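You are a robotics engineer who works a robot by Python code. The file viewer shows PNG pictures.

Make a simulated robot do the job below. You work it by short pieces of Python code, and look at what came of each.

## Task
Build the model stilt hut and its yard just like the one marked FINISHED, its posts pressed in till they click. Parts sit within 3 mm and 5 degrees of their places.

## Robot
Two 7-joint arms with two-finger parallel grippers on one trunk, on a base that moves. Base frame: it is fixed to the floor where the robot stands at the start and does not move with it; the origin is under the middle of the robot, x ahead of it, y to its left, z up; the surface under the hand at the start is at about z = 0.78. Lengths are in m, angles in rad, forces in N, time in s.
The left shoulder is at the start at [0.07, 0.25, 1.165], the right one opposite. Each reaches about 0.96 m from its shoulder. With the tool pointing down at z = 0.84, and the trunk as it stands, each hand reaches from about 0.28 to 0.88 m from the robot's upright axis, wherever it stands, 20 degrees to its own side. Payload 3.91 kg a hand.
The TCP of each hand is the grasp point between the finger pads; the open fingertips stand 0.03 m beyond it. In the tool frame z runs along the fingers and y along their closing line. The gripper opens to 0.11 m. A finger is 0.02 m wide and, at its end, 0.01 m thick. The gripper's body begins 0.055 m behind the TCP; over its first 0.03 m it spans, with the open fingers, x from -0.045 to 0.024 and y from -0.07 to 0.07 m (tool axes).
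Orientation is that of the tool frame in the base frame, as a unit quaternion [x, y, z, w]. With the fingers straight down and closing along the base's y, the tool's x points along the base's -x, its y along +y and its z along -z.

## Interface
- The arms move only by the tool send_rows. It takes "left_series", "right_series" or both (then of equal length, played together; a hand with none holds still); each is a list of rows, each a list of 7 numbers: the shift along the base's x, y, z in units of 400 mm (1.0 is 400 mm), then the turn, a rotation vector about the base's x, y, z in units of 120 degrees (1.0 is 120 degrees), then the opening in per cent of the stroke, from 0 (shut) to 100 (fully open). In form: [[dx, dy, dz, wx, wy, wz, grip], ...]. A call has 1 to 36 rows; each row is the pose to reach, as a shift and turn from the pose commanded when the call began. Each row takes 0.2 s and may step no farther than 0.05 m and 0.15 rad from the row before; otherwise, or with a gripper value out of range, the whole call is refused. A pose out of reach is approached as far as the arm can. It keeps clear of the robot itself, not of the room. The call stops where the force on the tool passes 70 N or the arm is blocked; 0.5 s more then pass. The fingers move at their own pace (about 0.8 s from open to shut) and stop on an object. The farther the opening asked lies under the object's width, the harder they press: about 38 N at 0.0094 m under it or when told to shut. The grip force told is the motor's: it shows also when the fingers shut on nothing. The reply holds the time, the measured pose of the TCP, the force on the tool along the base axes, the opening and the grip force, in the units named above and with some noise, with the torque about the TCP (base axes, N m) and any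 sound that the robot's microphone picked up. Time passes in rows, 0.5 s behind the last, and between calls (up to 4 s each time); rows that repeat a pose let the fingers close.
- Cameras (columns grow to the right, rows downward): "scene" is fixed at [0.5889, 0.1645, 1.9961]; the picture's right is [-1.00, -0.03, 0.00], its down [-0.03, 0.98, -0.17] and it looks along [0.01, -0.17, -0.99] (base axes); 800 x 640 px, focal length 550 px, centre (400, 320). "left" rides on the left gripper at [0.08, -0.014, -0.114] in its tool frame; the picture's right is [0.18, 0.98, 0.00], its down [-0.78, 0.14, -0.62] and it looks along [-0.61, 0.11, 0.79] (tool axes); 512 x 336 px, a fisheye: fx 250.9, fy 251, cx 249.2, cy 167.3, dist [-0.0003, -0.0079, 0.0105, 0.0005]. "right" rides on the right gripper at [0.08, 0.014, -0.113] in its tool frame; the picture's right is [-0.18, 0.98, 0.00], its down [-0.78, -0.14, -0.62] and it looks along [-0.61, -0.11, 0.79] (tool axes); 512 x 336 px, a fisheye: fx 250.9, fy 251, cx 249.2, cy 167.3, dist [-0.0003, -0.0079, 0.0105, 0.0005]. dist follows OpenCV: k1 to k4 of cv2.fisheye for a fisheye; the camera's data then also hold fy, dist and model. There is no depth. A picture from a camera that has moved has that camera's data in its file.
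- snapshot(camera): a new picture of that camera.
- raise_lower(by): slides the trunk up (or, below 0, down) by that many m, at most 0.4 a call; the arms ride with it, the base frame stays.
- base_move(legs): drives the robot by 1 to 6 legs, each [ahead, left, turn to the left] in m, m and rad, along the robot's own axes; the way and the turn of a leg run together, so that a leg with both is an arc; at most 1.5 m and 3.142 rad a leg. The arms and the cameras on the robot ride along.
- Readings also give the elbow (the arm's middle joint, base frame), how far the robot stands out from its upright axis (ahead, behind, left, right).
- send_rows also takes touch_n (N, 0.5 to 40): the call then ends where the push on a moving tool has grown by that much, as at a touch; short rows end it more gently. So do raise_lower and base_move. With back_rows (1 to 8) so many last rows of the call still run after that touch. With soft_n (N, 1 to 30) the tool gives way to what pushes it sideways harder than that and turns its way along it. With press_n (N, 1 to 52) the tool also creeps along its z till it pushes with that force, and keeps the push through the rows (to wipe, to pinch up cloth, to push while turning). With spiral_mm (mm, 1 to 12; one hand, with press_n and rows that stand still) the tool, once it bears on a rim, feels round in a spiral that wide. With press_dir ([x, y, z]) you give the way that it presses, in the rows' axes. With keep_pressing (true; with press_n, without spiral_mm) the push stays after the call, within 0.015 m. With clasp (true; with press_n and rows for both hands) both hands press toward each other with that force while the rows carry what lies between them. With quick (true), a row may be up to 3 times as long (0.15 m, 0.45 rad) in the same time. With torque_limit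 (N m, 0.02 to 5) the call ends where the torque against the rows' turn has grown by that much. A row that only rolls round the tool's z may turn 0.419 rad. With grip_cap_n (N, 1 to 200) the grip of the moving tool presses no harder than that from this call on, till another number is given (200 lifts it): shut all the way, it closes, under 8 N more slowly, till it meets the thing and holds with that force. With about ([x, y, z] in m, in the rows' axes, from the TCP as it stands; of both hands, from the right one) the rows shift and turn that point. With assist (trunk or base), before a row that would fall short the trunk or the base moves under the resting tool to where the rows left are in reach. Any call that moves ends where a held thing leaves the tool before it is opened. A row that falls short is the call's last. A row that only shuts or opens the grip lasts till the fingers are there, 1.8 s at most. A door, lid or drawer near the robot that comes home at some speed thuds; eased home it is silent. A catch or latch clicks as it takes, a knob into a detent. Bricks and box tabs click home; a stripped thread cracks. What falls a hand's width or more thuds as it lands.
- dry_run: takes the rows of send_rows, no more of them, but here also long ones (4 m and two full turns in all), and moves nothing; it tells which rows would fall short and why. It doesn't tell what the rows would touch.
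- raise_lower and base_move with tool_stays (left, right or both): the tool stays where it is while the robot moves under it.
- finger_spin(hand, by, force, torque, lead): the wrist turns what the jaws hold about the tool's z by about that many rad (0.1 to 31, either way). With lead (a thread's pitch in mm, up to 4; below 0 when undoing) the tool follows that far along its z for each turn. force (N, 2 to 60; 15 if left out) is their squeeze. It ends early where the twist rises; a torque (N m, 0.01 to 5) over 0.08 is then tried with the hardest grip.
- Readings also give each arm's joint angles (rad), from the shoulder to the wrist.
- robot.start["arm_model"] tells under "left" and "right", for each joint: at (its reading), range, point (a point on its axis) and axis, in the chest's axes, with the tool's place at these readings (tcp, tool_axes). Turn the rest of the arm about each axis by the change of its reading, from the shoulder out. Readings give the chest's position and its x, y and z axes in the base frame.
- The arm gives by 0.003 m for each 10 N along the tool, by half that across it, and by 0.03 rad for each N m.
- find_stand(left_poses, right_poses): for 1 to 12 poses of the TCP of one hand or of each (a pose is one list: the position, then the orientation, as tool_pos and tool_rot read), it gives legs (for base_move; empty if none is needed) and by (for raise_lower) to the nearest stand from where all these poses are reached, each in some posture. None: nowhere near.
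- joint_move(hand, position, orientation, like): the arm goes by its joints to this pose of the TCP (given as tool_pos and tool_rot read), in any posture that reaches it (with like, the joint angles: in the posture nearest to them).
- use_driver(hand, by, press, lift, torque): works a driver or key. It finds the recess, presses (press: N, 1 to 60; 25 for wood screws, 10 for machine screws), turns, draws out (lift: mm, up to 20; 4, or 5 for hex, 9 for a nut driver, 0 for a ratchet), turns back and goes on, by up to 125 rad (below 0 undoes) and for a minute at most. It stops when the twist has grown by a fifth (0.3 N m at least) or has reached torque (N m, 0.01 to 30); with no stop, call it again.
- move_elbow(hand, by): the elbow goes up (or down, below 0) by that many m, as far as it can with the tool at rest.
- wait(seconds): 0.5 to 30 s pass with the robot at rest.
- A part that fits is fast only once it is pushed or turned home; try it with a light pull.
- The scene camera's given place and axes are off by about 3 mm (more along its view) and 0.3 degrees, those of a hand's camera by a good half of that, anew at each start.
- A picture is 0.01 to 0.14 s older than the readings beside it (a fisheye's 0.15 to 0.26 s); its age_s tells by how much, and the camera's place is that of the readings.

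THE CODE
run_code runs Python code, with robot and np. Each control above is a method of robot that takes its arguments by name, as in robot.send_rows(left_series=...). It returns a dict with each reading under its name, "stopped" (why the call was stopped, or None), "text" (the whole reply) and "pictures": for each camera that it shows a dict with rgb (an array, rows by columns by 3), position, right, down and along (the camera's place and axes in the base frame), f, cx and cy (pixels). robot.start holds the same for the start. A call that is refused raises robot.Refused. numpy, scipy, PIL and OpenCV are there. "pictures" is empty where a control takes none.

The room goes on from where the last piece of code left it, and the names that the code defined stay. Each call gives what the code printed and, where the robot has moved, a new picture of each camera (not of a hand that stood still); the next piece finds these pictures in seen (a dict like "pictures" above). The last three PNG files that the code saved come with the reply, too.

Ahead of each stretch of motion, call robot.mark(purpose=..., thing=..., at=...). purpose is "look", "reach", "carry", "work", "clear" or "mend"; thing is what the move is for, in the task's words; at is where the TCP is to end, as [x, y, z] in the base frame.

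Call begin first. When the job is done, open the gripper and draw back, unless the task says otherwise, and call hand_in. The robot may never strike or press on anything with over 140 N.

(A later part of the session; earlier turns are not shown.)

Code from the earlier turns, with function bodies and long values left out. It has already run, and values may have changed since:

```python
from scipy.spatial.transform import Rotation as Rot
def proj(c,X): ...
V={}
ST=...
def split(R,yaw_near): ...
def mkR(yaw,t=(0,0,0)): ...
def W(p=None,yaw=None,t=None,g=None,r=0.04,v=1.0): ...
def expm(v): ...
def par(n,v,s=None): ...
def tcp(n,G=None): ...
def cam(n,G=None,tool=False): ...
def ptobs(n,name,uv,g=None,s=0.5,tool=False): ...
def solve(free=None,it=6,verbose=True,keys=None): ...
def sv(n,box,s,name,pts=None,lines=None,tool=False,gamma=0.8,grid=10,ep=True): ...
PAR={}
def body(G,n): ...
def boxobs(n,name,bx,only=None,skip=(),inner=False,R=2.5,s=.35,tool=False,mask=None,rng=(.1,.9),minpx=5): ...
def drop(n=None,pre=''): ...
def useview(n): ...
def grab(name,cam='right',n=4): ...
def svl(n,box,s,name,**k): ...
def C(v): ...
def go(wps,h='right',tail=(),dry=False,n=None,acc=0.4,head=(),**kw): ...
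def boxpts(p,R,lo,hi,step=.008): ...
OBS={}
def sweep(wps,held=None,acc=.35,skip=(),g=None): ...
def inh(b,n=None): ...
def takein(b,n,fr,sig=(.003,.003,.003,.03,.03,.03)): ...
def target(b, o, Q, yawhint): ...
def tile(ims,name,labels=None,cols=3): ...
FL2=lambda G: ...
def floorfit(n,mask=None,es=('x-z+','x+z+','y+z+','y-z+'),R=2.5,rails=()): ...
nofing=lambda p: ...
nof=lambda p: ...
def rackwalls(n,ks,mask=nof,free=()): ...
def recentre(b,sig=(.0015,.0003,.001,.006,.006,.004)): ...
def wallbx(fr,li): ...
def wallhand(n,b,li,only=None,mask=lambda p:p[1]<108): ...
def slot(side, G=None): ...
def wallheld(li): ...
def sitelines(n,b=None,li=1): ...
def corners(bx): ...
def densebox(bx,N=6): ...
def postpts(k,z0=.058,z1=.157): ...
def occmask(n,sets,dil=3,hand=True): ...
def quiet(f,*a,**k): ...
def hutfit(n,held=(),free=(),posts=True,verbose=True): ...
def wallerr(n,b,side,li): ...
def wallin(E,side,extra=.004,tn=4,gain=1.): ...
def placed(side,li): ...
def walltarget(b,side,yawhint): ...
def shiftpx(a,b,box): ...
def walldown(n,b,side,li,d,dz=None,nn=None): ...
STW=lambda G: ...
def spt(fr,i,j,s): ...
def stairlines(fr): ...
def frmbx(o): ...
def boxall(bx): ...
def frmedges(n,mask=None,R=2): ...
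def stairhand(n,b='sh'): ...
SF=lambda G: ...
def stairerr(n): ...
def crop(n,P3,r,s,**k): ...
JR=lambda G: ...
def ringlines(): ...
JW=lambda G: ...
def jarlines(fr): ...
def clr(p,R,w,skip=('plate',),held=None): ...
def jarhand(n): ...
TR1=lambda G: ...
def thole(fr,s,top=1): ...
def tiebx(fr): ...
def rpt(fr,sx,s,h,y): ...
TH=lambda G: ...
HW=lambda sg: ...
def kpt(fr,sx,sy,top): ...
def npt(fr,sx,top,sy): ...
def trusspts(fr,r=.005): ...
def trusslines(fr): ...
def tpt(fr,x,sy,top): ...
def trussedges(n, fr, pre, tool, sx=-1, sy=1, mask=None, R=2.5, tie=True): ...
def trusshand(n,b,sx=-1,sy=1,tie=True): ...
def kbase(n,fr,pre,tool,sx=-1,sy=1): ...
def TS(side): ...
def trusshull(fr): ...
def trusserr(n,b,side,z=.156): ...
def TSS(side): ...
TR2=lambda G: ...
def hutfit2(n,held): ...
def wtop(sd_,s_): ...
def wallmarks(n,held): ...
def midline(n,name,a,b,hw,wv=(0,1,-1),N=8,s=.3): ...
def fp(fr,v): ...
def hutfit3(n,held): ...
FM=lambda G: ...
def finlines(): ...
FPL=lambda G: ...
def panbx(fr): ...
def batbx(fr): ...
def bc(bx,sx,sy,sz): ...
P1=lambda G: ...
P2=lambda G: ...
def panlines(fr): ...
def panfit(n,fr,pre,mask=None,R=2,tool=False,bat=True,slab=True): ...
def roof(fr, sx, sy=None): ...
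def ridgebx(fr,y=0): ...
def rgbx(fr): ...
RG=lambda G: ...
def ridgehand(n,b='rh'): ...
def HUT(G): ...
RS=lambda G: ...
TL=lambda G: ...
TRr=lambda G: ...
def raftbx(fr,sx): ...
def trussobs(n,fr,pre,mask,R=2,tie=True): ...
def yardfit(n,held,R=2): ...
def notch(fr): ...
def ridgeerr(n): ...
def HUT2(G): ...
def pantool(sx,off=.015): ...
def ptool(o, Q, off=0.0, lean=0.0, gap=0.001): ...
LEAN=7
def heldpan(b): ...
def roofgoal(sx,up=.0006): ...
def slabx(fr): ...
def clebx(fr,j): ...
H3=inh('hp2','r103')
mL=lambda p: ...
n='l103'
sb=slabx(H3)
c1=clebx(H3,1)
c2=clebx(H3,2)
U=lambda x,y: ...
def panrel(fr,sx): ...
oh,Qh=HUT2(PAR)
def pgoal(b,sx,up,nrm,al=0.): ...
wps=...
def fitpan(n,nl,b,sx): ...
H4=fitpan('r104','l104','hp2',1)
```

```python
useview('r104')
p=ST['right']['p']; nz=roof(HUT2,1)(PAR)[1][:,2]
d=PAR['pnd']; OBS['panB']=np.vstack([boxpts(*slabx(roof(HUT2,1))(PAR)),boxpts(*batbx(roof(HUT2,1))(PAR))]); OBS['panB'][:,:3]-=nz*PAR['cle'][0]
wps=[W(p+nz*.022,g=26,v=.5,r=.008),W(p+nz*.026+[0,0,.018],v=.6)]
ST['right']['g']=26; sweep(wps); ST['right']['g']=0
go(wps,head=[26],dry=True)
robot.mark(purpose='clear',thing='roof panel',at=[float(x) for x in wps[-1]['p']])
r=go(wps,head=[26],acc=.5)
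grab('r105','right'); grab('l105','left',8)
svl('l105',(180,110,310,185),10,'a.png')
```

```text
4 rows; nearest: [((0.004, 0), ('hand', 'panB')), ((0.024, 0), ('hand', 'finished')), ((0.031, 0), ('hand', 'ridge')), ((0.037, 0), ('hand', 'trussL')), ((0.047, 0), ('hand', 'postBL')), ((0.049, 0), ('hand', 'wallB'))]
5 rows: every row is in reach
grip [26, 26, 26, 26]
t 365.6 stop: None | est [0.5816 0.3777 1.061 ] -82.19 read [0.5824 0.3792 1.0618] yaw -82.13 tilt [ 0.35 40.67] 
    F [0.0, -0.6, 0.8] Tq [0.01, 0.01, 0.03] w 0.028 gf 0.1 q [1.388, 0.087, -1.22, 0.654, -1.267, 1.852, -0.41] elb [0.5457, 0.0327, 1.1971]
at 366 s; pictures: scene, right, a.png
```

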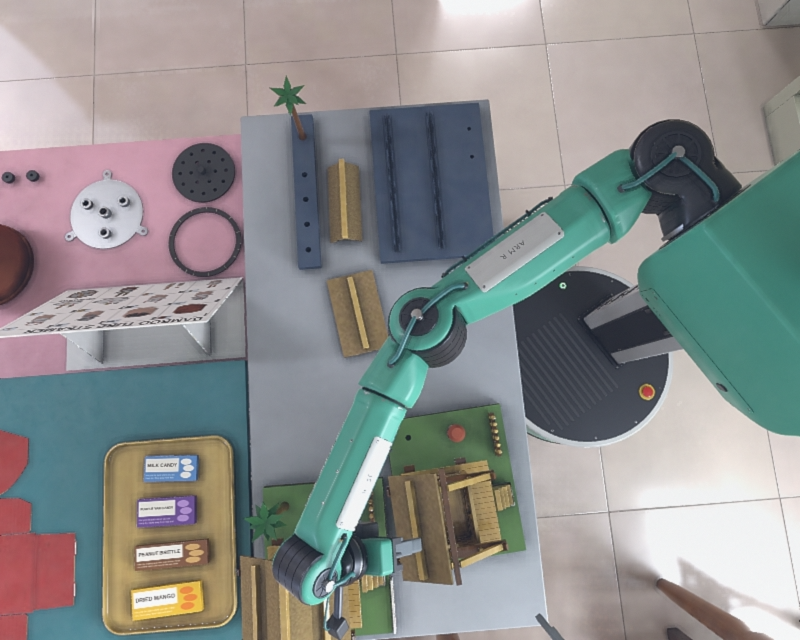

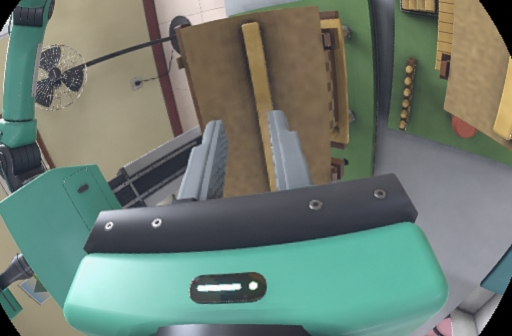

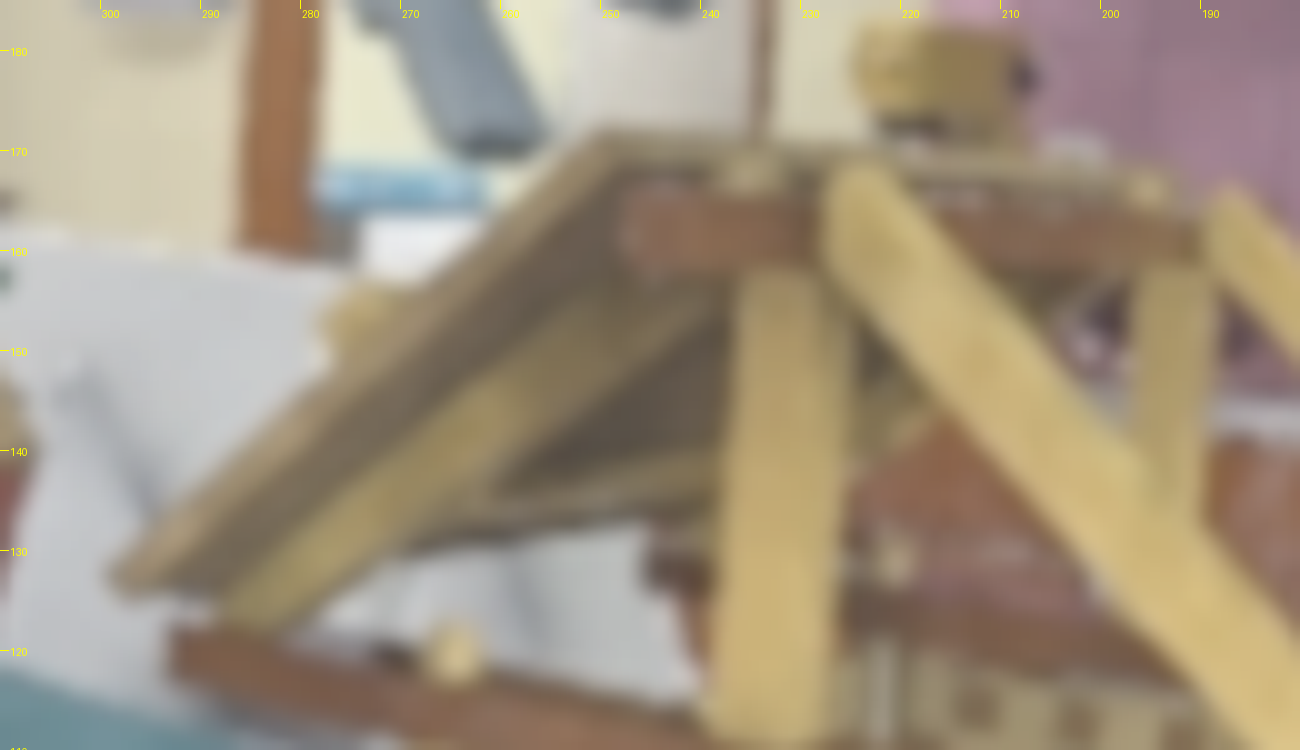

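```python
def placedfr(nm,sx):
    def f(G):
        o,Q=roof(HUT2,sx)(G); x=G[nm]; return o+Q@(x[:3]-[0,0,G['cle'][0]]),Q@expm(x[3:])
    return f
par('pB',np.zeros(6),[.003,.003,.002,.01,.01,.01]); PB=placedfr('pB',1)
n='r105'; hp=[densebox(panbx(PB))]; mk=occmask(n,hp,dil=2)
for R_ in(2.5,1.5):
    yardfit(n,hp,R=R_); trussobs(n,TL,'tl',mk,R=R_); trussobs(n,TRr,'tr',mk,R=R_); solve(free=['T:'+n])
for R_ in(2.5,1.5):
    panfit(n,PB,'pB',mask=occmask(n,[]),R=R_); solve(free=['pB','T:'+n])
print(tcp(n)[0]); panrel(PB,1)
sv(n,(160,0,380,200),5,'a.png',lines=boxall(slabx(PB))+boxall(batbx(PB))+trusslines(TL)[:40])
o,Q=P1(PAR); pk,Rk=ptool(o,Q,.015,LEAN,gap=.0006); yk,tk=split(Rk,-80); print(pk,yk,tk)
p=ST['right']['p']; t0=ST['right']['t']
wps=[W([.615,.24,1.075],yaw=-80,t=t0*.6+tk*.4,g=26,r=.06),W(pk+[-.005,.015,.10],yaw=yk,t=tk,r=.06),W(pk+[0,0,.02],v=.7)]
sweep(wps); go(wps,dry=True)
```

```text
factors 7 rms 1.44 worst [(('r105', 'fl2:x+z+'), 3.6)]
factors 8 rms 0.56 worst []
factors 14 rms 0.58 worst []
factors 14 rms 0.56 worst []
[0.5821 0.3788 1.0621]
slab underside centre rel. to place [along ridge, y, normal] mm [-0.1  0.4  1.9] rot deg [ 0.24  0.25 -0.04]
[ 0.683  -0.0408  0.821 ] -74.95780371804834 [0.1191 0.0316 0.    ]
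15 rows; nearest: [((0.032, 0), ('hand', 'panB')), ((0.037, 0), ('hand', 'finished'))]
15 rows: every row is in reach
at 366 s; pictures: scene, a.png
```

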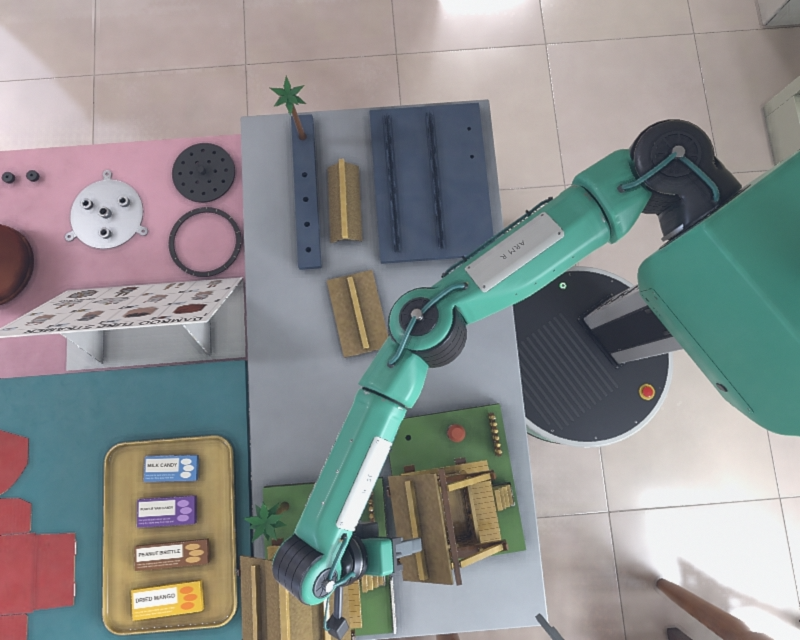

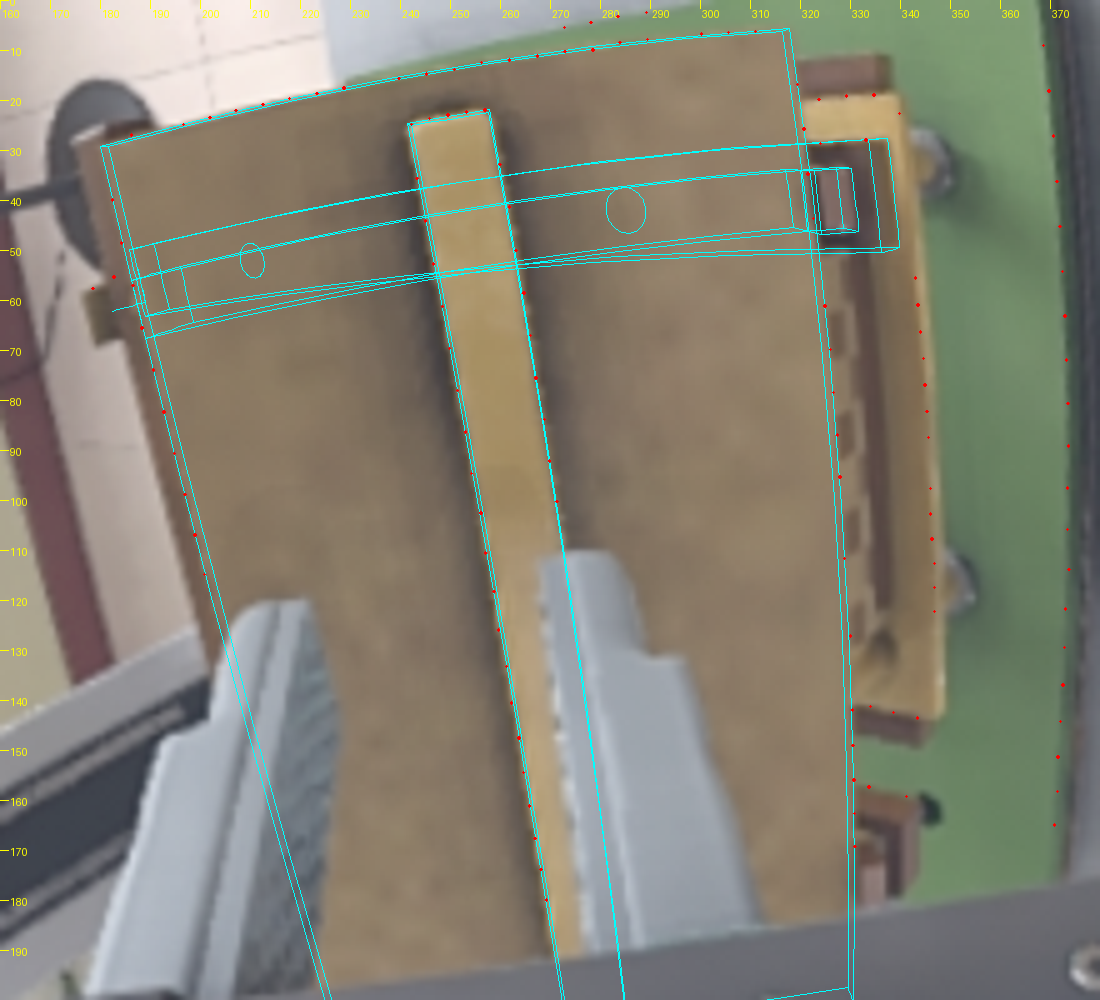

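```python
robot.mark(purpose='reach',thing='roof panel',at=[float(x) for x in pk])
r=go(wps)
grab('r106','right'); grab('s40','scene')
n='r106'
for R_ in(3,1.5):
    panfit(n,P1,'pn1',mask=occmask(n,[]),R=R_); solve(free=['T:'+n])
p,R=tcp(n); o,Q=P1(PAR); print(p,ST['right']['p'],[(Q.T@(p+R@np.array([x,0,.03])-o)).round(4) for x in(-.01,.01)],split(R,-75))
sv('r106',(60,0,440,230),3.5,'a.png',lines=panlines(P1))
sv('s40',(235,455,535,640),4.5,'b.png')
```

```text
grip [26, 26, 26, 26, 26, 26, 26, 26, 26, 26, 26, 26, 26, 26, 26]
t 369.8 stop: None | est [ 0.683  -0.0408  0.841 ] -74.96 read [ 0.6835 -0.0383  0.841 ] yaw -74.61 tilt [7.17 2.03] 
    F [-0.2, -0.6, -0.2] Tq [-0.03, 0.0, -0.01] w 0.028 gf 0.0 q [0.895, 1.157, -1.319, 1.719, -1.819, 1.138, -0.628] elb [0.5558, -0.3879, 1.158]
factors 6 rms 0.82 worst []
factors 6 rms 0.76 worst []
[ 0.6824 -0.04    0.8402] [ 0.683  -0.0408  0.841 ] [array([0.0062, 0.0004, 0.0276]), array([0.026 , 0.0004, 0.0302])] (np.float64(-74.74086046791776), array([0.1247, 0.0351, 0.    ]))
at 370 s; pictures: scene, right, a.png, b.png
```

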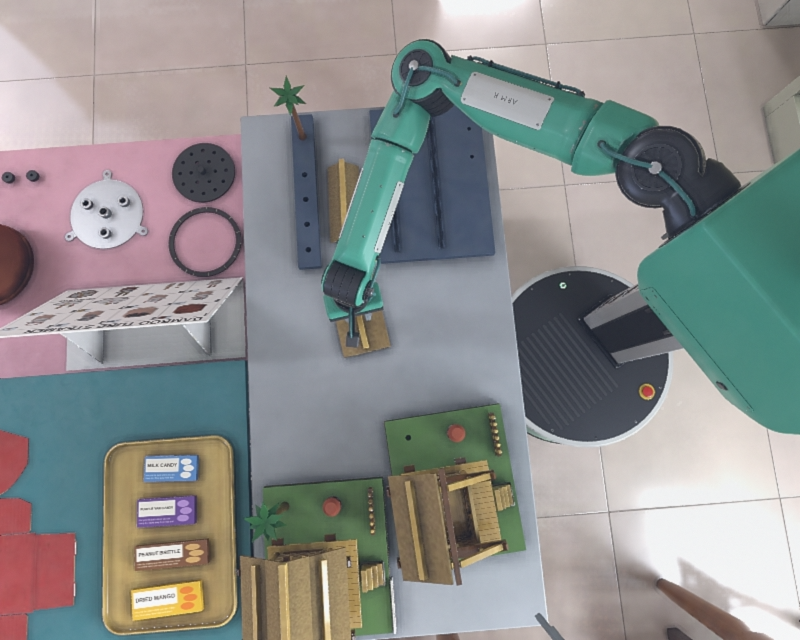

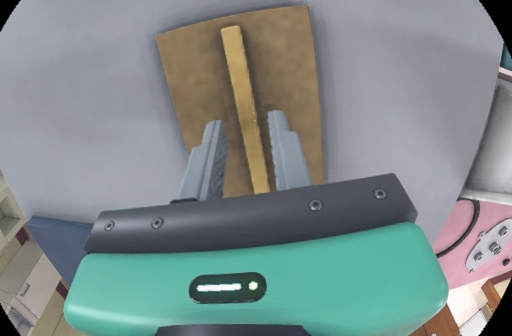

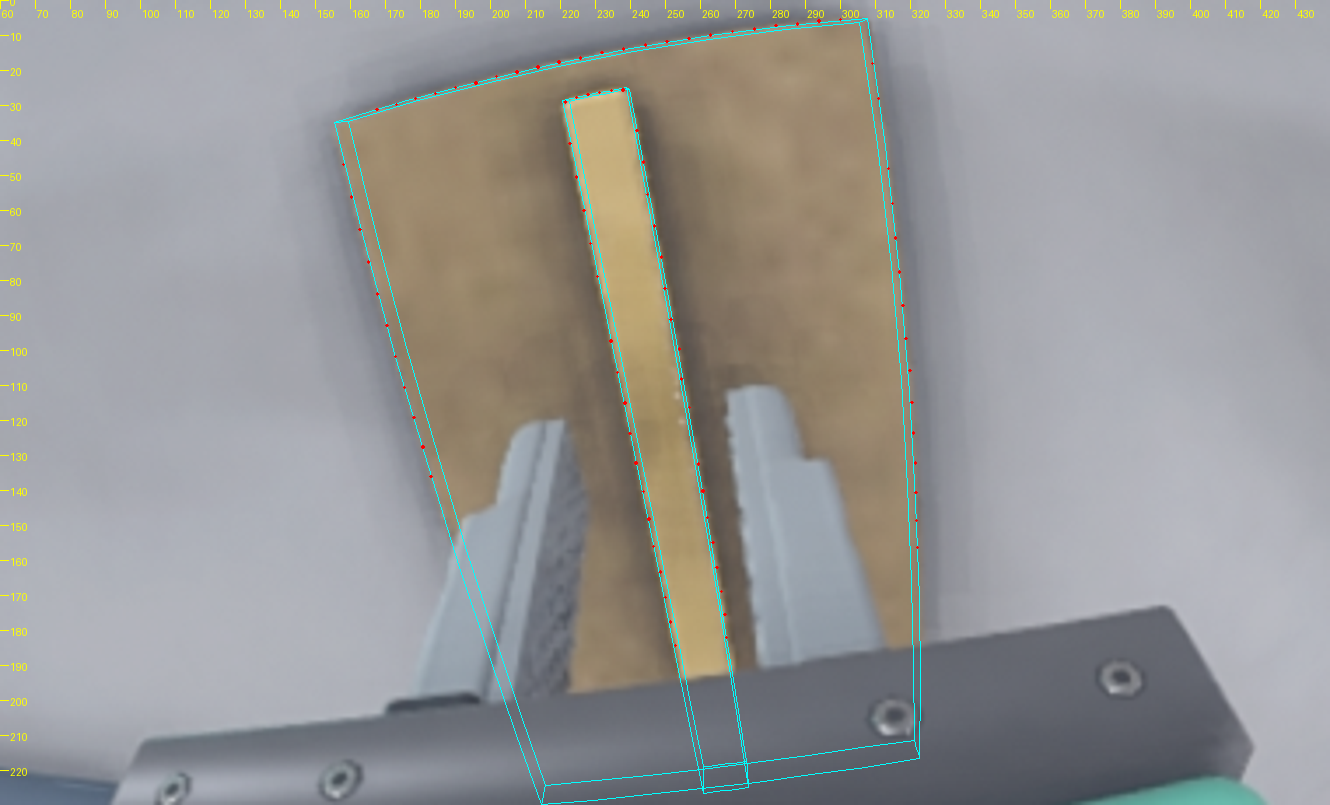

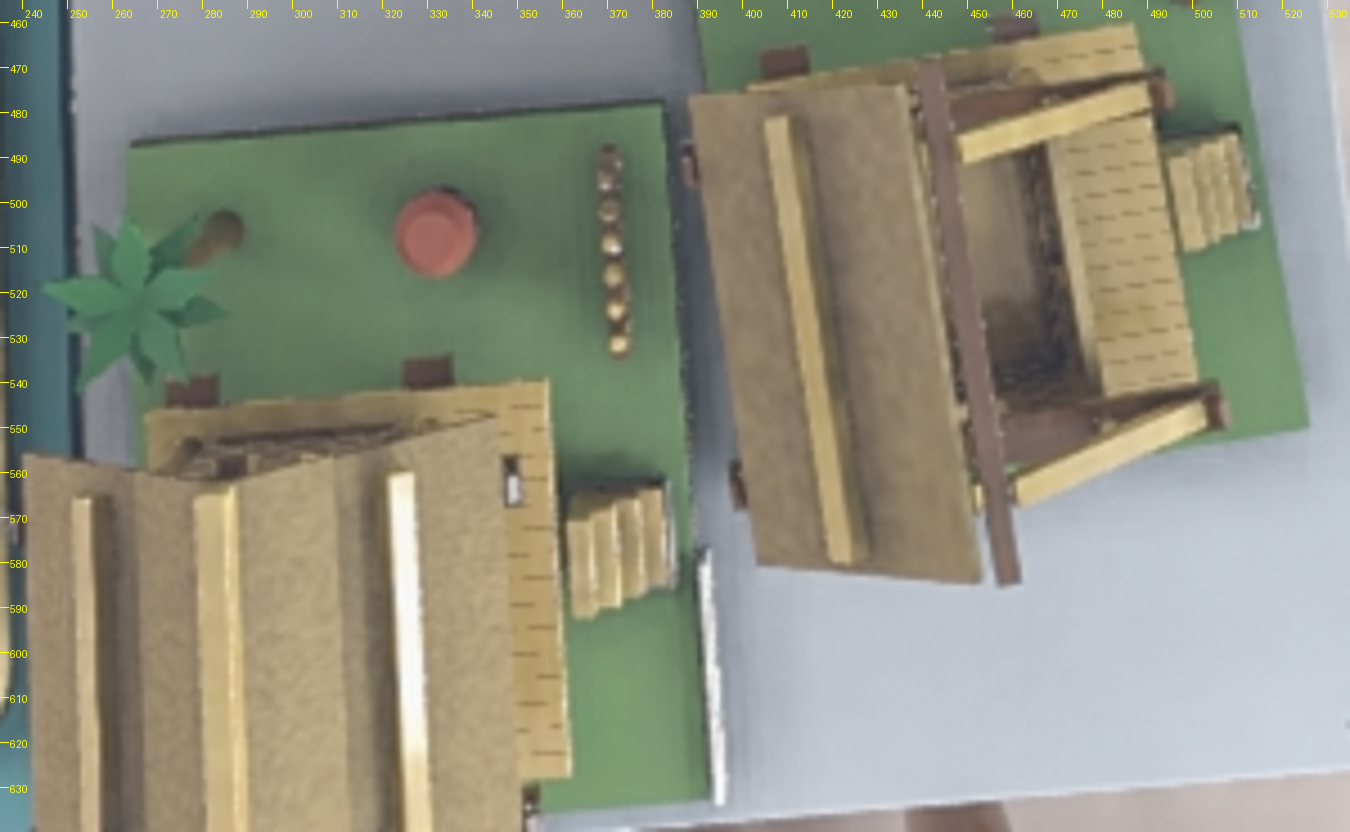

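```python
p=ST['right']['p']
r=go([W(p+[0.0003,0,-.0197],g=22,v=.3)],tail=[0],acc=.3)
grab('r107','right')
n='r107'
takein('hp1',n,P1,sig=(.002,.002,.002,.006,.008,.02))
for R_ in(3,1.5):
    panfit(n,inh('hp1'),'hp',mask=occmask(n,[]),R=R_,tool=True); solve(free=['hp1'])
print(PAR['hp1'],PAR['hp2'])
sv(n,(100,0,380,230),4.5,'a.png',lines=panlines(inh('hp1',n)))
```

```text
grip [25, 23, 22, 0]
t 371.3 stop: None | est [ 0.6833 -0.0408  0.8213] -74.96 read [ 0.685  -0.0408  0.8215] yaw -74.61 tilt [7.17 2.03] 
    F [-0.3, -0.6, 0.4] Tq [0.02, 0.0, -0.01] w 0.0111 gf 37.9 q [0.885, 1.138, -1.349, 1.682, -1.826, 1.098, -0.641] elb [0.5576, -0.3825, 1.1524]
hp1 [-0.0162 -0.0012  0.038  -0.0018 -0.1289  0.0047] [[1.0, 0.0, 0.0], [0.0, -1.0, -0.0], [0.0, 0.0, -1.0]]
factors 6 rms 0.60 worst []
factors 6 rms 0.52 worst []
[-0.0163 -0.      0.0374 -0.0026 -0.1289 -0.0006] [-0.0154 -0.      0.0375 -0.0068 -0.1223 -0.0007]
at 371 s; pictures: scene, right, a.png
```

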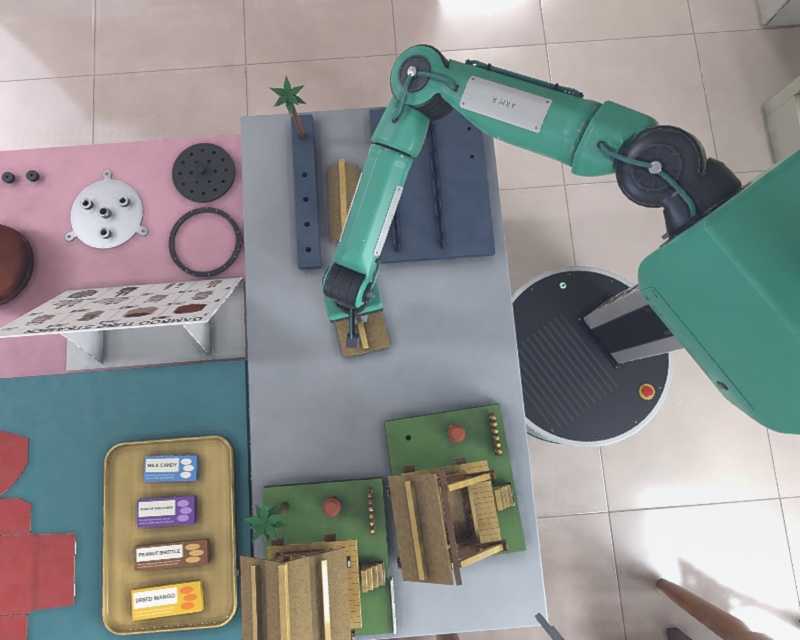

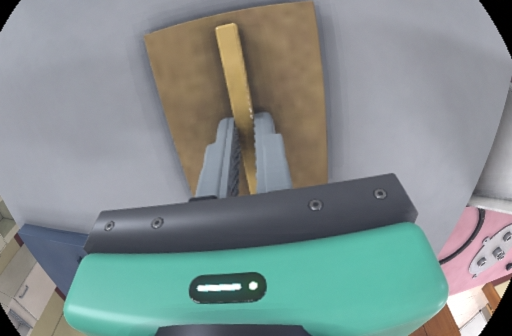

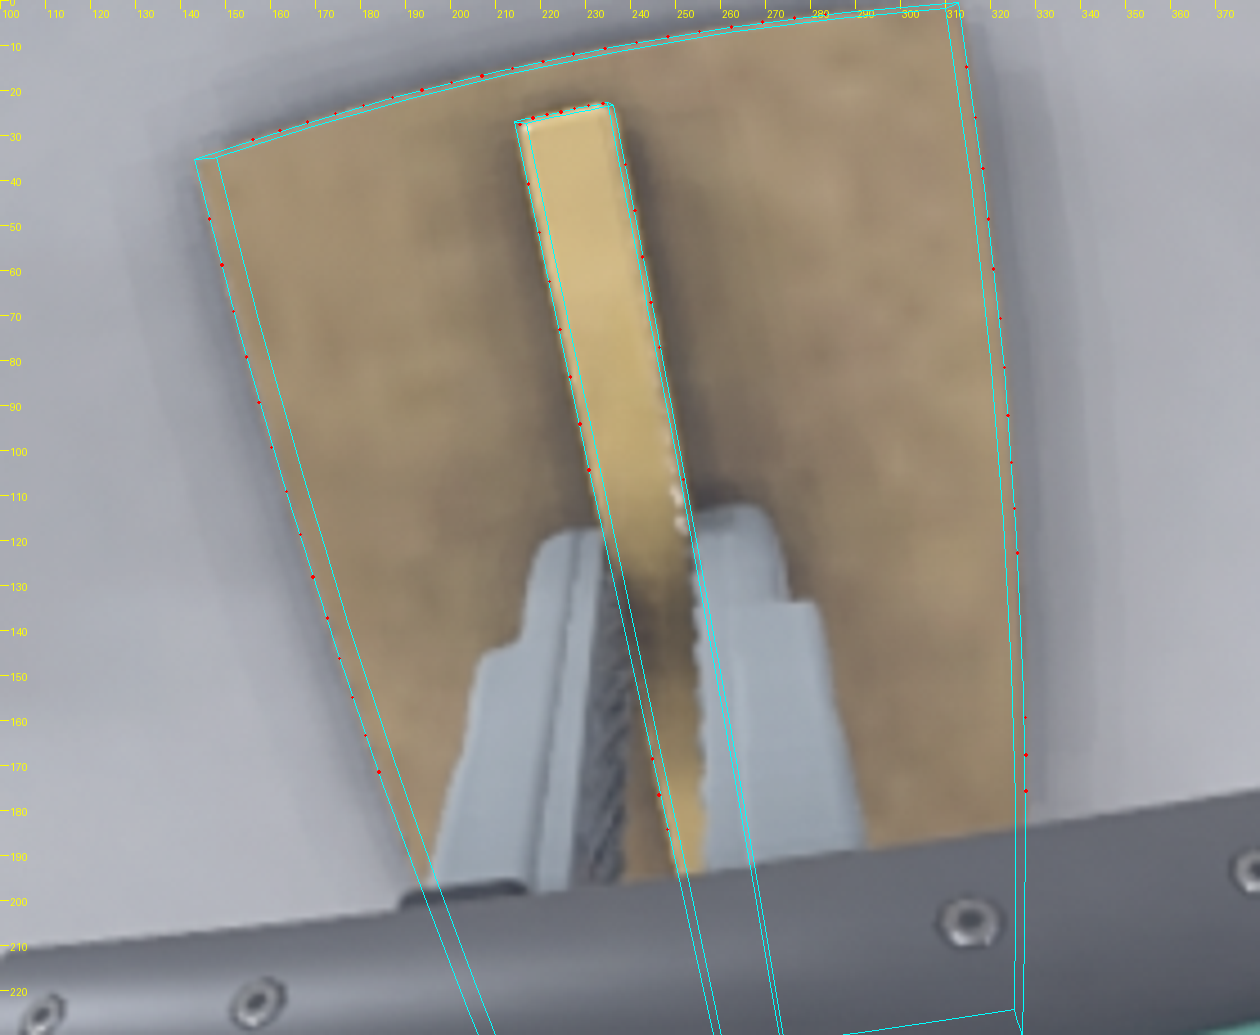

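```python
o,Q=roof(HUT2,-1)(PAR); _,yt,tt=target('hp1',o,Q,-80); pt=pgoal('hp1',-1,.0006,.0015); print(pt,yt,tt)
p=ST['right']['p']; yk,tk=ST['right']['yaw'],ST['right']['t']
wps=[W(p+[0,0,.07],r=.04,v=.7),W([.51,.11,1.05],yaw=(yk+yt)/2,t=tk*.45+tt*.55,r=.08,v=.8),W(pt+[0,-.045,.052],yaw=yt,t=tt,r=.03,v=.7),W(pt+[0,0,.042],r=.015,v=.5),W(pt+[0,0,.018],v=.35)]
HP=heldpan('hp1'); sweep(wps,HP,acc=.25); go(wps,dry=True,acc=.25,tail=[0])
print(clr(pt,mkR(yt,tt),.03))
```

```text
[0.4219 0.3489 1.0225] -76.9028796508815 [ 0.2623 -0.6515  0.    ]
22 rows; nearest: [((0.011, 21), ('held', 'trussL')), ((0.012, 21), ('held', 'trussR')), ((0.013, 13), ('held', 'ridge')), ((0.014, 13), ('held', 'panB')), ((0.033, 21), ('held', 'postFL')), ((0.033, 21), ('held', 'postFR')), ((0.041, 15), ('hand', 'trussR')), ((0.041, 21), ('hand', 'ridge')), ((0.041, 21), ('hand', 'trussL'))]
23 rows: every row is in reach
[(0.029, 'ridge'), (0.034, 'trussL'), (0.045, 'panB')]
at 371 s; pictures: scene
```

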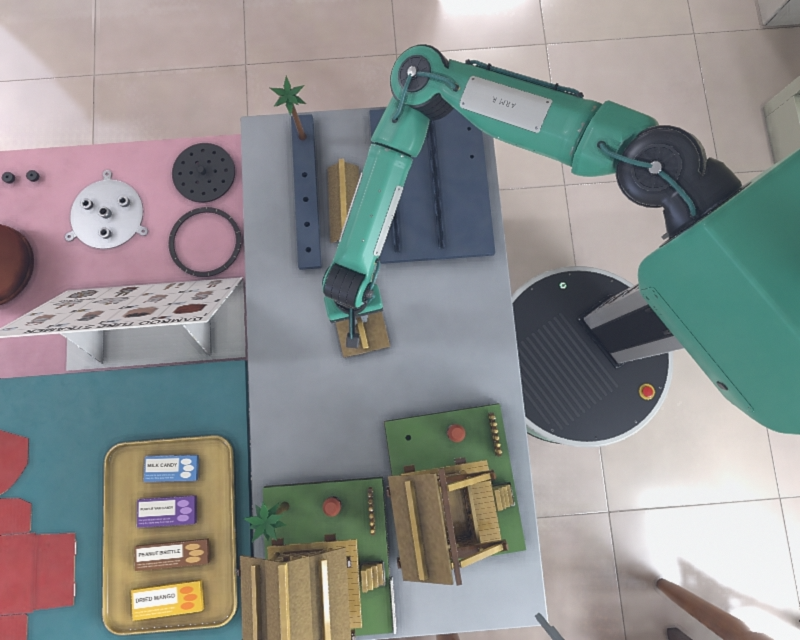

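```python
wps=[W(p+[0,0,.07],r=.04,v=.7),W([.475,.11,1.075],yaw=(yk+yt)/2,t=tk*.3+tt*.7,r=.08,v=.8),W(pt+[-.004,-.045,.052],yaw=yt,t=tt,r=.03,v=.7),W(pt+[0,0,.042],r=.015,v=.5),W(pt+[0,0,.019],v=.35)]
sweep(wps,HP,acc=.25); rr=go(wps,dry=True,acc=.25,tail=[0])
assert 'every row' in rr['text']
robot.mark(purpose='carry',thing='roof panel',at=[float(x) for x in pt])
r=go(wps,acc=.25,tail=[0])
grab('r108','right'); grab('l108','left',8)
sv('r108',(60,0,440,230),3.5,'a.png',lines=trusslines(TL)+trusslines(TRr)+panlines(inh('hp1','r108')))
svl('l108',(130,40,330,200),6,'b.png')
```

```text
22 rows; nearest: [((0.012, 21), ('held', 'trussL')), ((0.013, 21), ('held', 'trussR')), ((0.02, 21), ('held', 'ridge')), ((0.024, 21), ('held', 'panB')), ((0.033, 21), ('held', 'postFL')), ((0.033, 21), ('held', 'postFR')), ((0.041, 21), ('hand', 'ridge')), ((0.041, 21), ('hand', 'trussL'))]
23 rows: every row is in reach
grip [0, 0, 0, 0, 0, 0, 0, 0, 0, 0, 0, 0, 0, 0, 0, 0, 0, 0, 0, 0, 0, 0, 0]
t 373.2 stop: stopped in row 8 (right hand): the held thing left the tool; the commanded pose is now the measured one | est [0.6218 0.0028 0.9473] -74.98 read [0.6218 0.0028 0.9473] yaw -74.98 tilt [ 8.61 -6.31] 
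    F [-0.1, -0.6, 0.1] Tq [-0.03, 0.03, -0.01] w 0.0003 gf 28.0 q [0.995, 1.189, -1.264, 2.072, -1.976, 1.312, -0.29] elb [0.5585, -0.3898, 1.1799]
   > stopped in row 8 (right hand): the held thing left the tool; the commanded pose is now the measured one
at 373 s; pictures: scene, right, a.png, b.png
```

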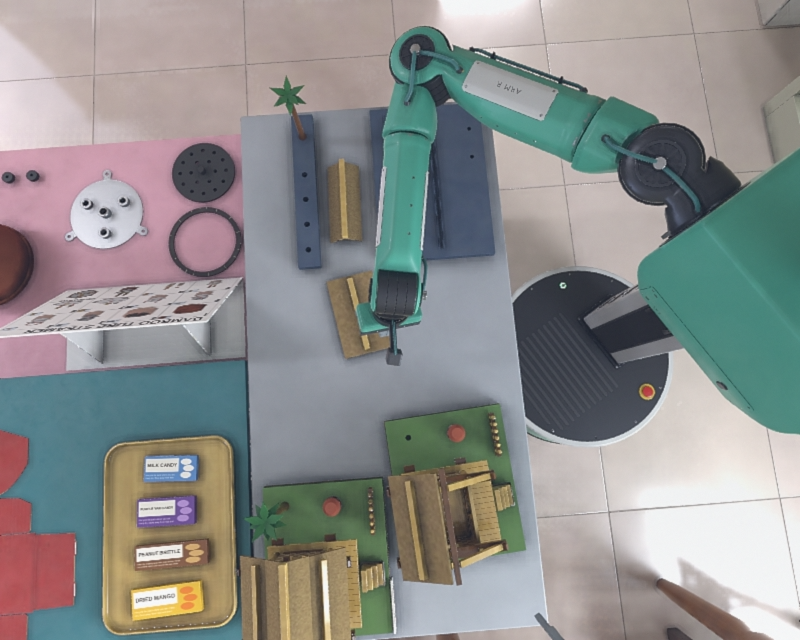

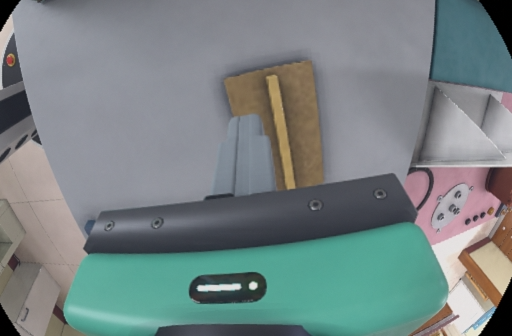

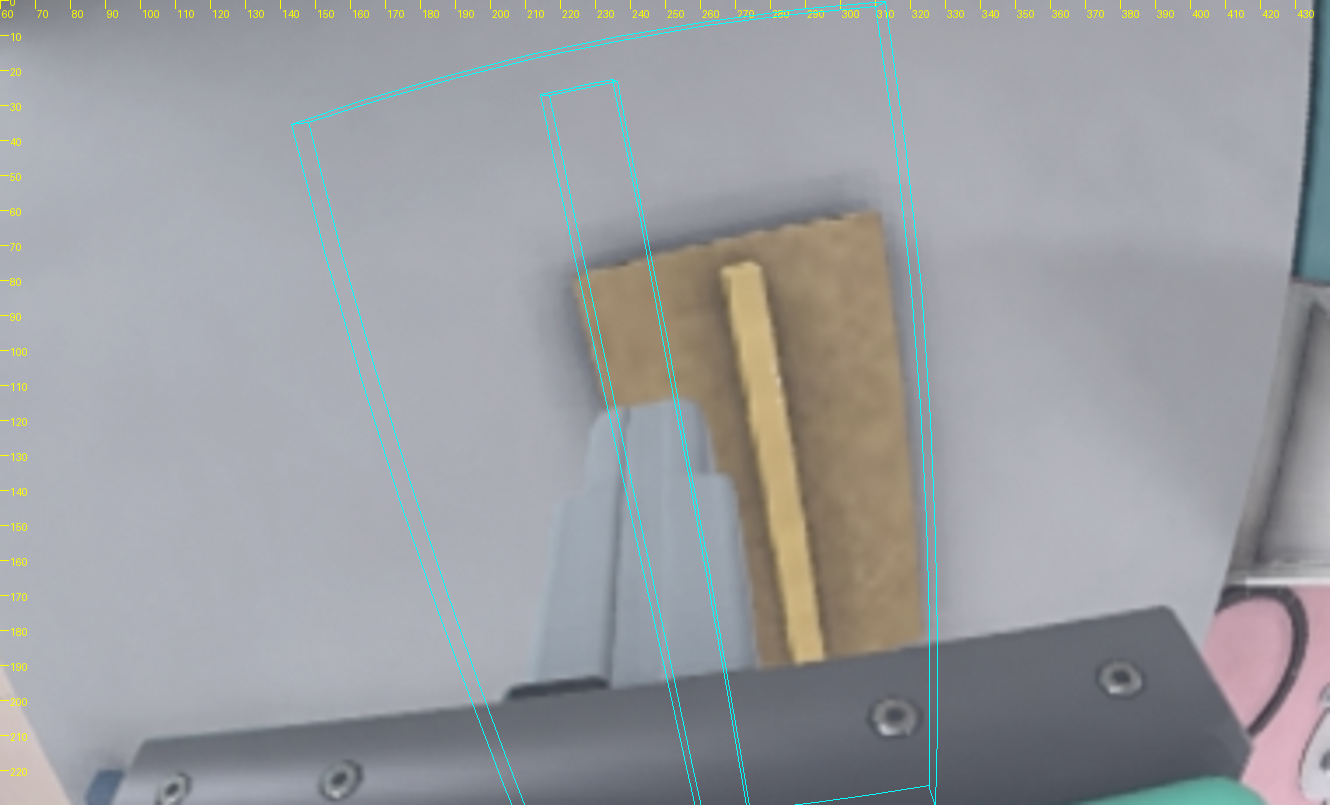

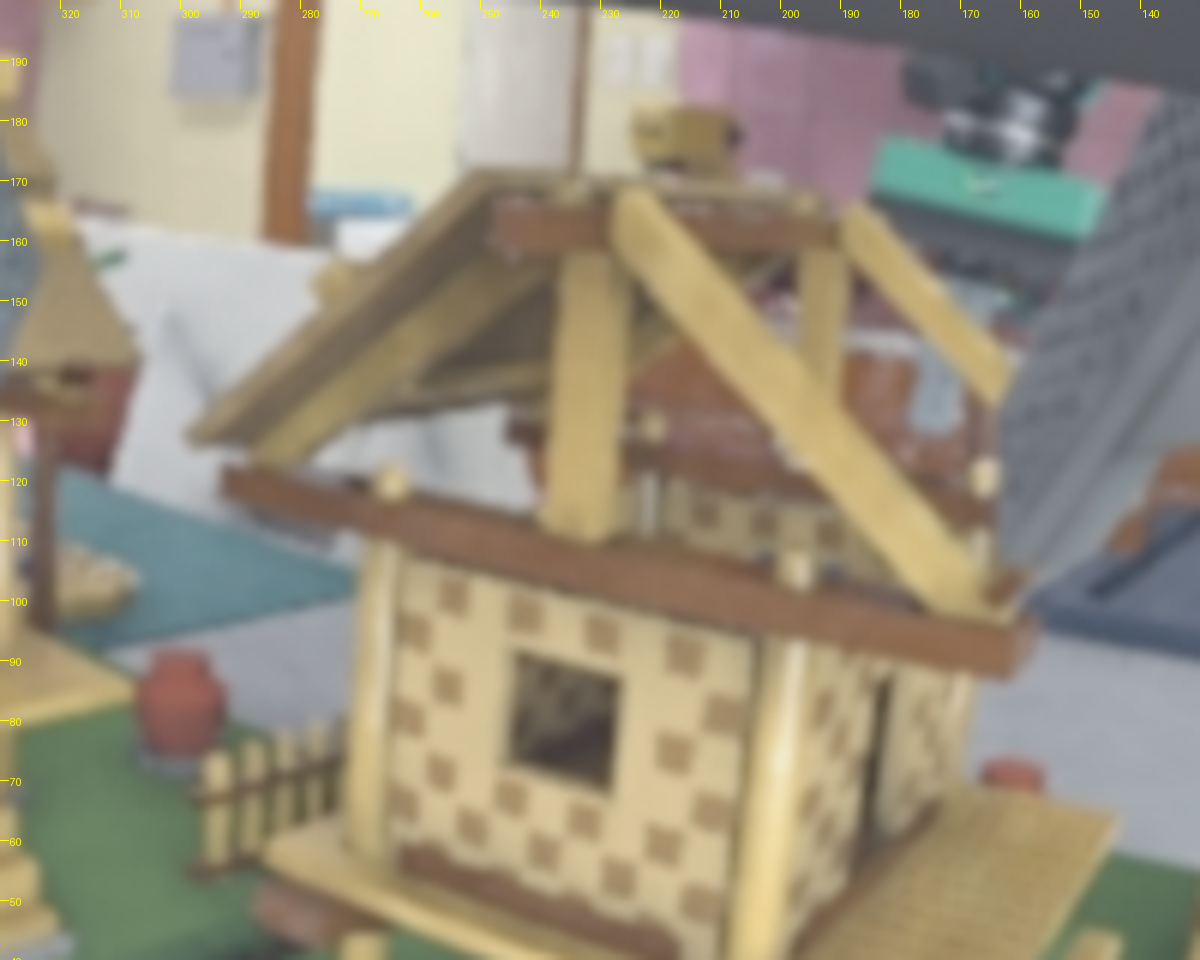

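```python
print(r['text'][-400:])
grab('s41','scene')
par('pan1b',PAR['pan1']+[-.002,.004,0,0,0,0],[.02,.02,.0003,.001,.001,.1]); P1b=lambda G:body(G,'pan1b')
n='r108'; pb=panbx(P1b); bb=batbx(P1b)
ptobs(n,'c0',(223,78),bc(pb,1,1,1),.7); ptobs(n,'c1',(311.5,60),bc(pb,1,-1,1),.7); solve(free=['pan1b'])
for R_ in(2.5,1.5):
    panfit(n,P1b,'pn1',mask=occmask(n,[]),R=R_); solve(free=['pan1b'])
print(PAR['pan1b'],PAR['pan1'])
sv(n,(200,40,350,200),6,'a.png',lines=panlines(P1b))
sv('s41',(315,260,405,370),9,'b.png',lines=panlines(P1b))
```

```text
ut the tool's z of: [3.316, -2.618]
trunk travel left (down, up): [-0.7, 0.24]
robot x, y, heading: [0.0182, -0.0378, 0.657]
stands out: [0.714, 0.29, 0.619, 0.694]
chest position: [0.0204, -0.0342, 1.2655]
chest axes: [[0.7913, 0.6115, -0.0038], [-0.6115, 0.7913, 0.0013], [0.0038, 0.0013, 1.0]]
stopped in row 8 (right hand): the held thing left the tool; the commanded pose is now the measured one
factors 2 rms 0.76 worst []
factors 8 rms 1.73 worst [(('r108', 'pn1s:y-z+'), 3.4), (('r108', 'c1'), 2.0), (('r108', 'pn1b:y+z-'), 1.7)]
factors 8 rms 1.52 worst [(('r108', 'pn1s:y-z+'), 2.5), (('r108', 'c1'), 2.1), (('r108', 'pn1s:x+z-'), 1.5), (('r108', 'pn1b:y+z-'), 1.5)]
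[ 0.6882 -0.0547  0.7813 -0.0002 -0.001   1.8494] [ 0.6859 -0.0517  0.7815 -0.0004 -0.0011  1.8333]
at 373 s; pictures: a.png, b.png
```

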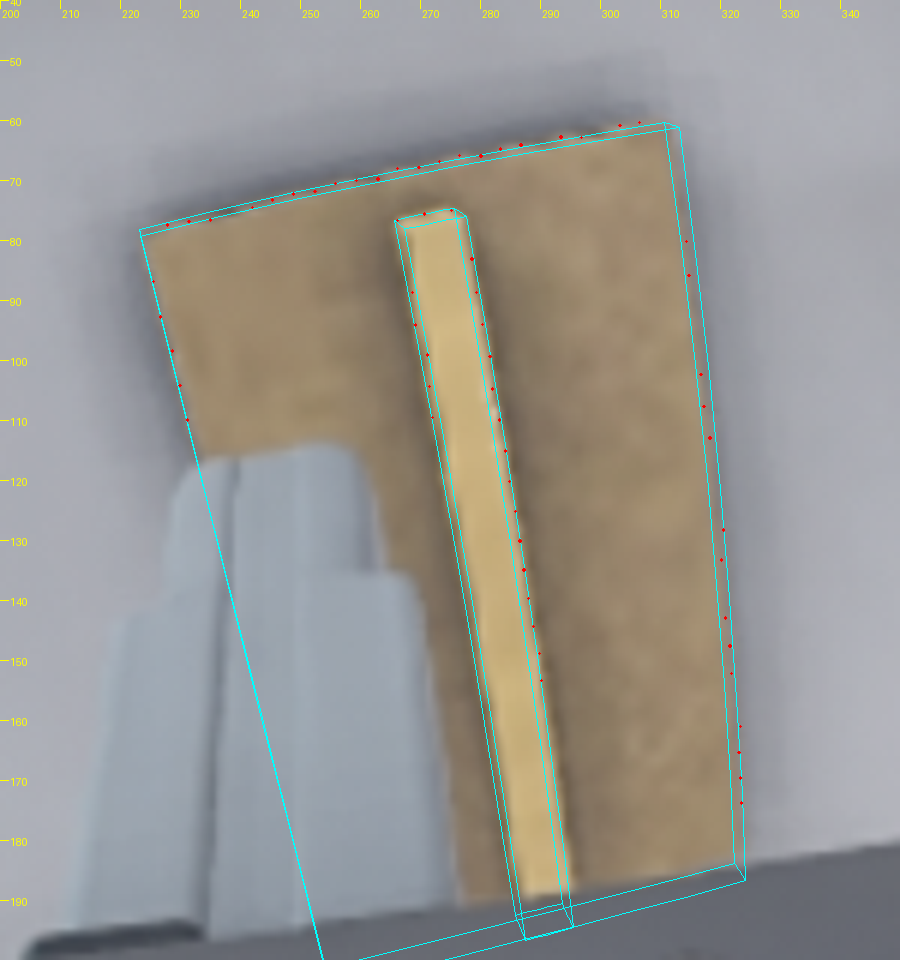

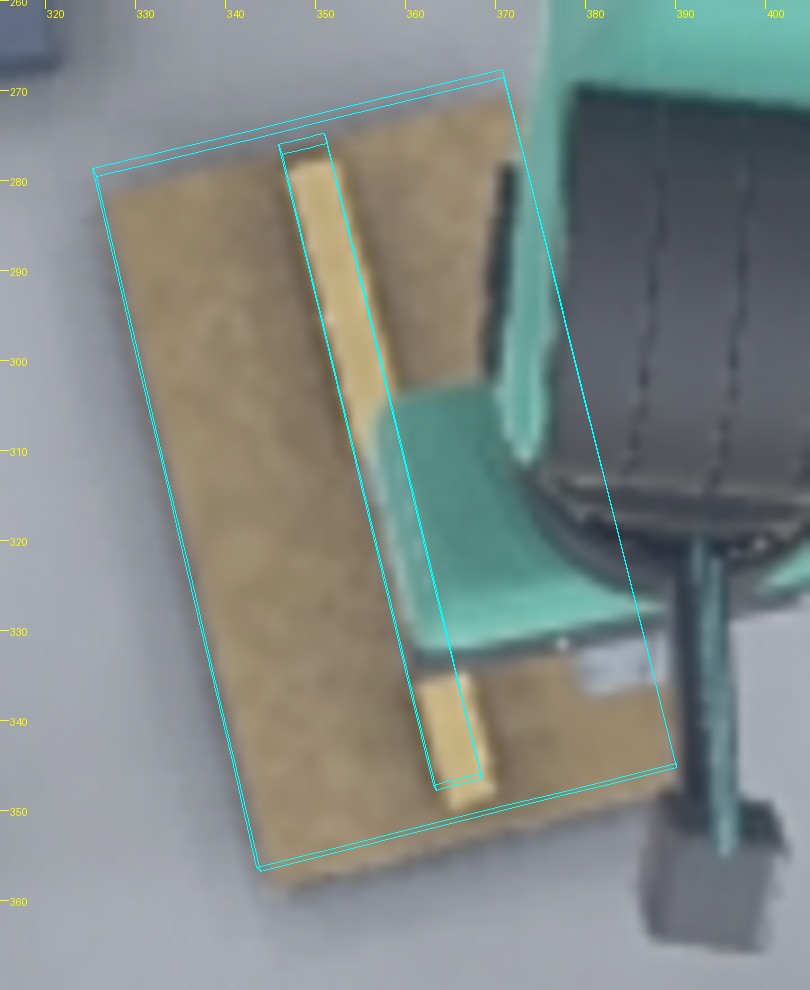

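```python
drop('r108','')
ptobs('s41','c0',(325.3,282.0),bc(pb,-1,-1,1),.4); ptobs('s41','c1',(344.3,359.6),bc(pb,1,-1,1),.4)
ptobs('s41','c2',(349.6,278.3),lambda G:(bc(bb,-1,-1,1)(G)+bc(bb,-1,1,1)(G))/2,.4); ptobs('s41','c3',(367.6,348.8),lambda G:(bc(bb,1,-1,1)(G)+bc(bb,1,1,1)(G))/2,.4)
solve(free=['pan1b']); print(PAR['pan1b'])
o,Q=P1b(PAR); pk,Rk=ptool(o,Q,.0135,5,gap=.0004); yk,tk=split(Rk,-80); print(pk,yk,tk)
wps=[W(pk+[-.008,.006,.06],yaw=yk,t=tk,g=26,r=.03,v=.8),W(pk+[0,0,.018],v=.5)]
robot.mark(purpose='mend',thing='roof panel',at=[float(x) for x in pk])
r=go(wps,acc=.35)
grab('r109','right'); n='r109'
for R_ in(4,2,1.5):
    panfit(n,P1b,'pn1',mask=occmask(n,[]),R=R_); solve(free=['T:'+n,'pan1b'])
p,R=tcp(n); o,Q=P1b(PAR); print(p,ST['right']['p'],[(Q.T@(p+R@np.array([x,0,.03])-o)).round(4) for x in(-.01,.01)],split(R,-75),np.degrees(Rot.from_matrix(Q.T@R@np.diag([1,-1,-1])).as_rotvec()))
sv(n,(60,0,440,230),3.5,'a.png',lines=panlines(P1b))
```

```text
factors 4 rms 1.14 worst []
[ 0.6859 -0.0485  0.7815 -0.0004 -0.0011  1.86  ]
[ 0.6828 -0.0382  0.8206] -73.43077116532598 [0.0848 0.0248 0.    ]
grip [2, 7, 16, 23, 26, 26, 26]
t 375.0 stop: None | est [ 0.6828 -0.0382  0.8386] -73.43 read [ 0.6805 -0.038   0.8385] yaw -73.65 tilt [5.06 1.22] 
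    F [0.9, -0.2, 0.2] Tq [-0.01, 0.03, 0.0] w 0.0285 gf 0.1 q [0.881, 1.136, -1.306, 1.719, -1.862, 1.175, -0.618] elb [0.5566, -0.381, 1.1534]
factors 10 rms 0.93 worst [(('s41', 'c0'), 1.6), (('s41', 'c1'), 1.5)]
factors 10 rms 0.91 worst [(('s41', 'c1'), 1.5), (('s41', 'c0'), 1.5)]
factors 10 rms 0.91 worst [(('s41', 'c1'), 1.5), (('s41', 'c0'), 1.5)]
[ 0.6815 -0.0369  0.8388] [ 0.6828 -0.0382  0.8386] [array([0.0058, 0.0004, 0.0266]), array([0.0257, 0.0003, 0.0284])] (np.float64(-73.66548399856045), array([0.0887, 0.0215, 0.    ])) [-0.2266 -5.1646 -0.1463]
at 375 s; pictures: scene, right, a.png
```

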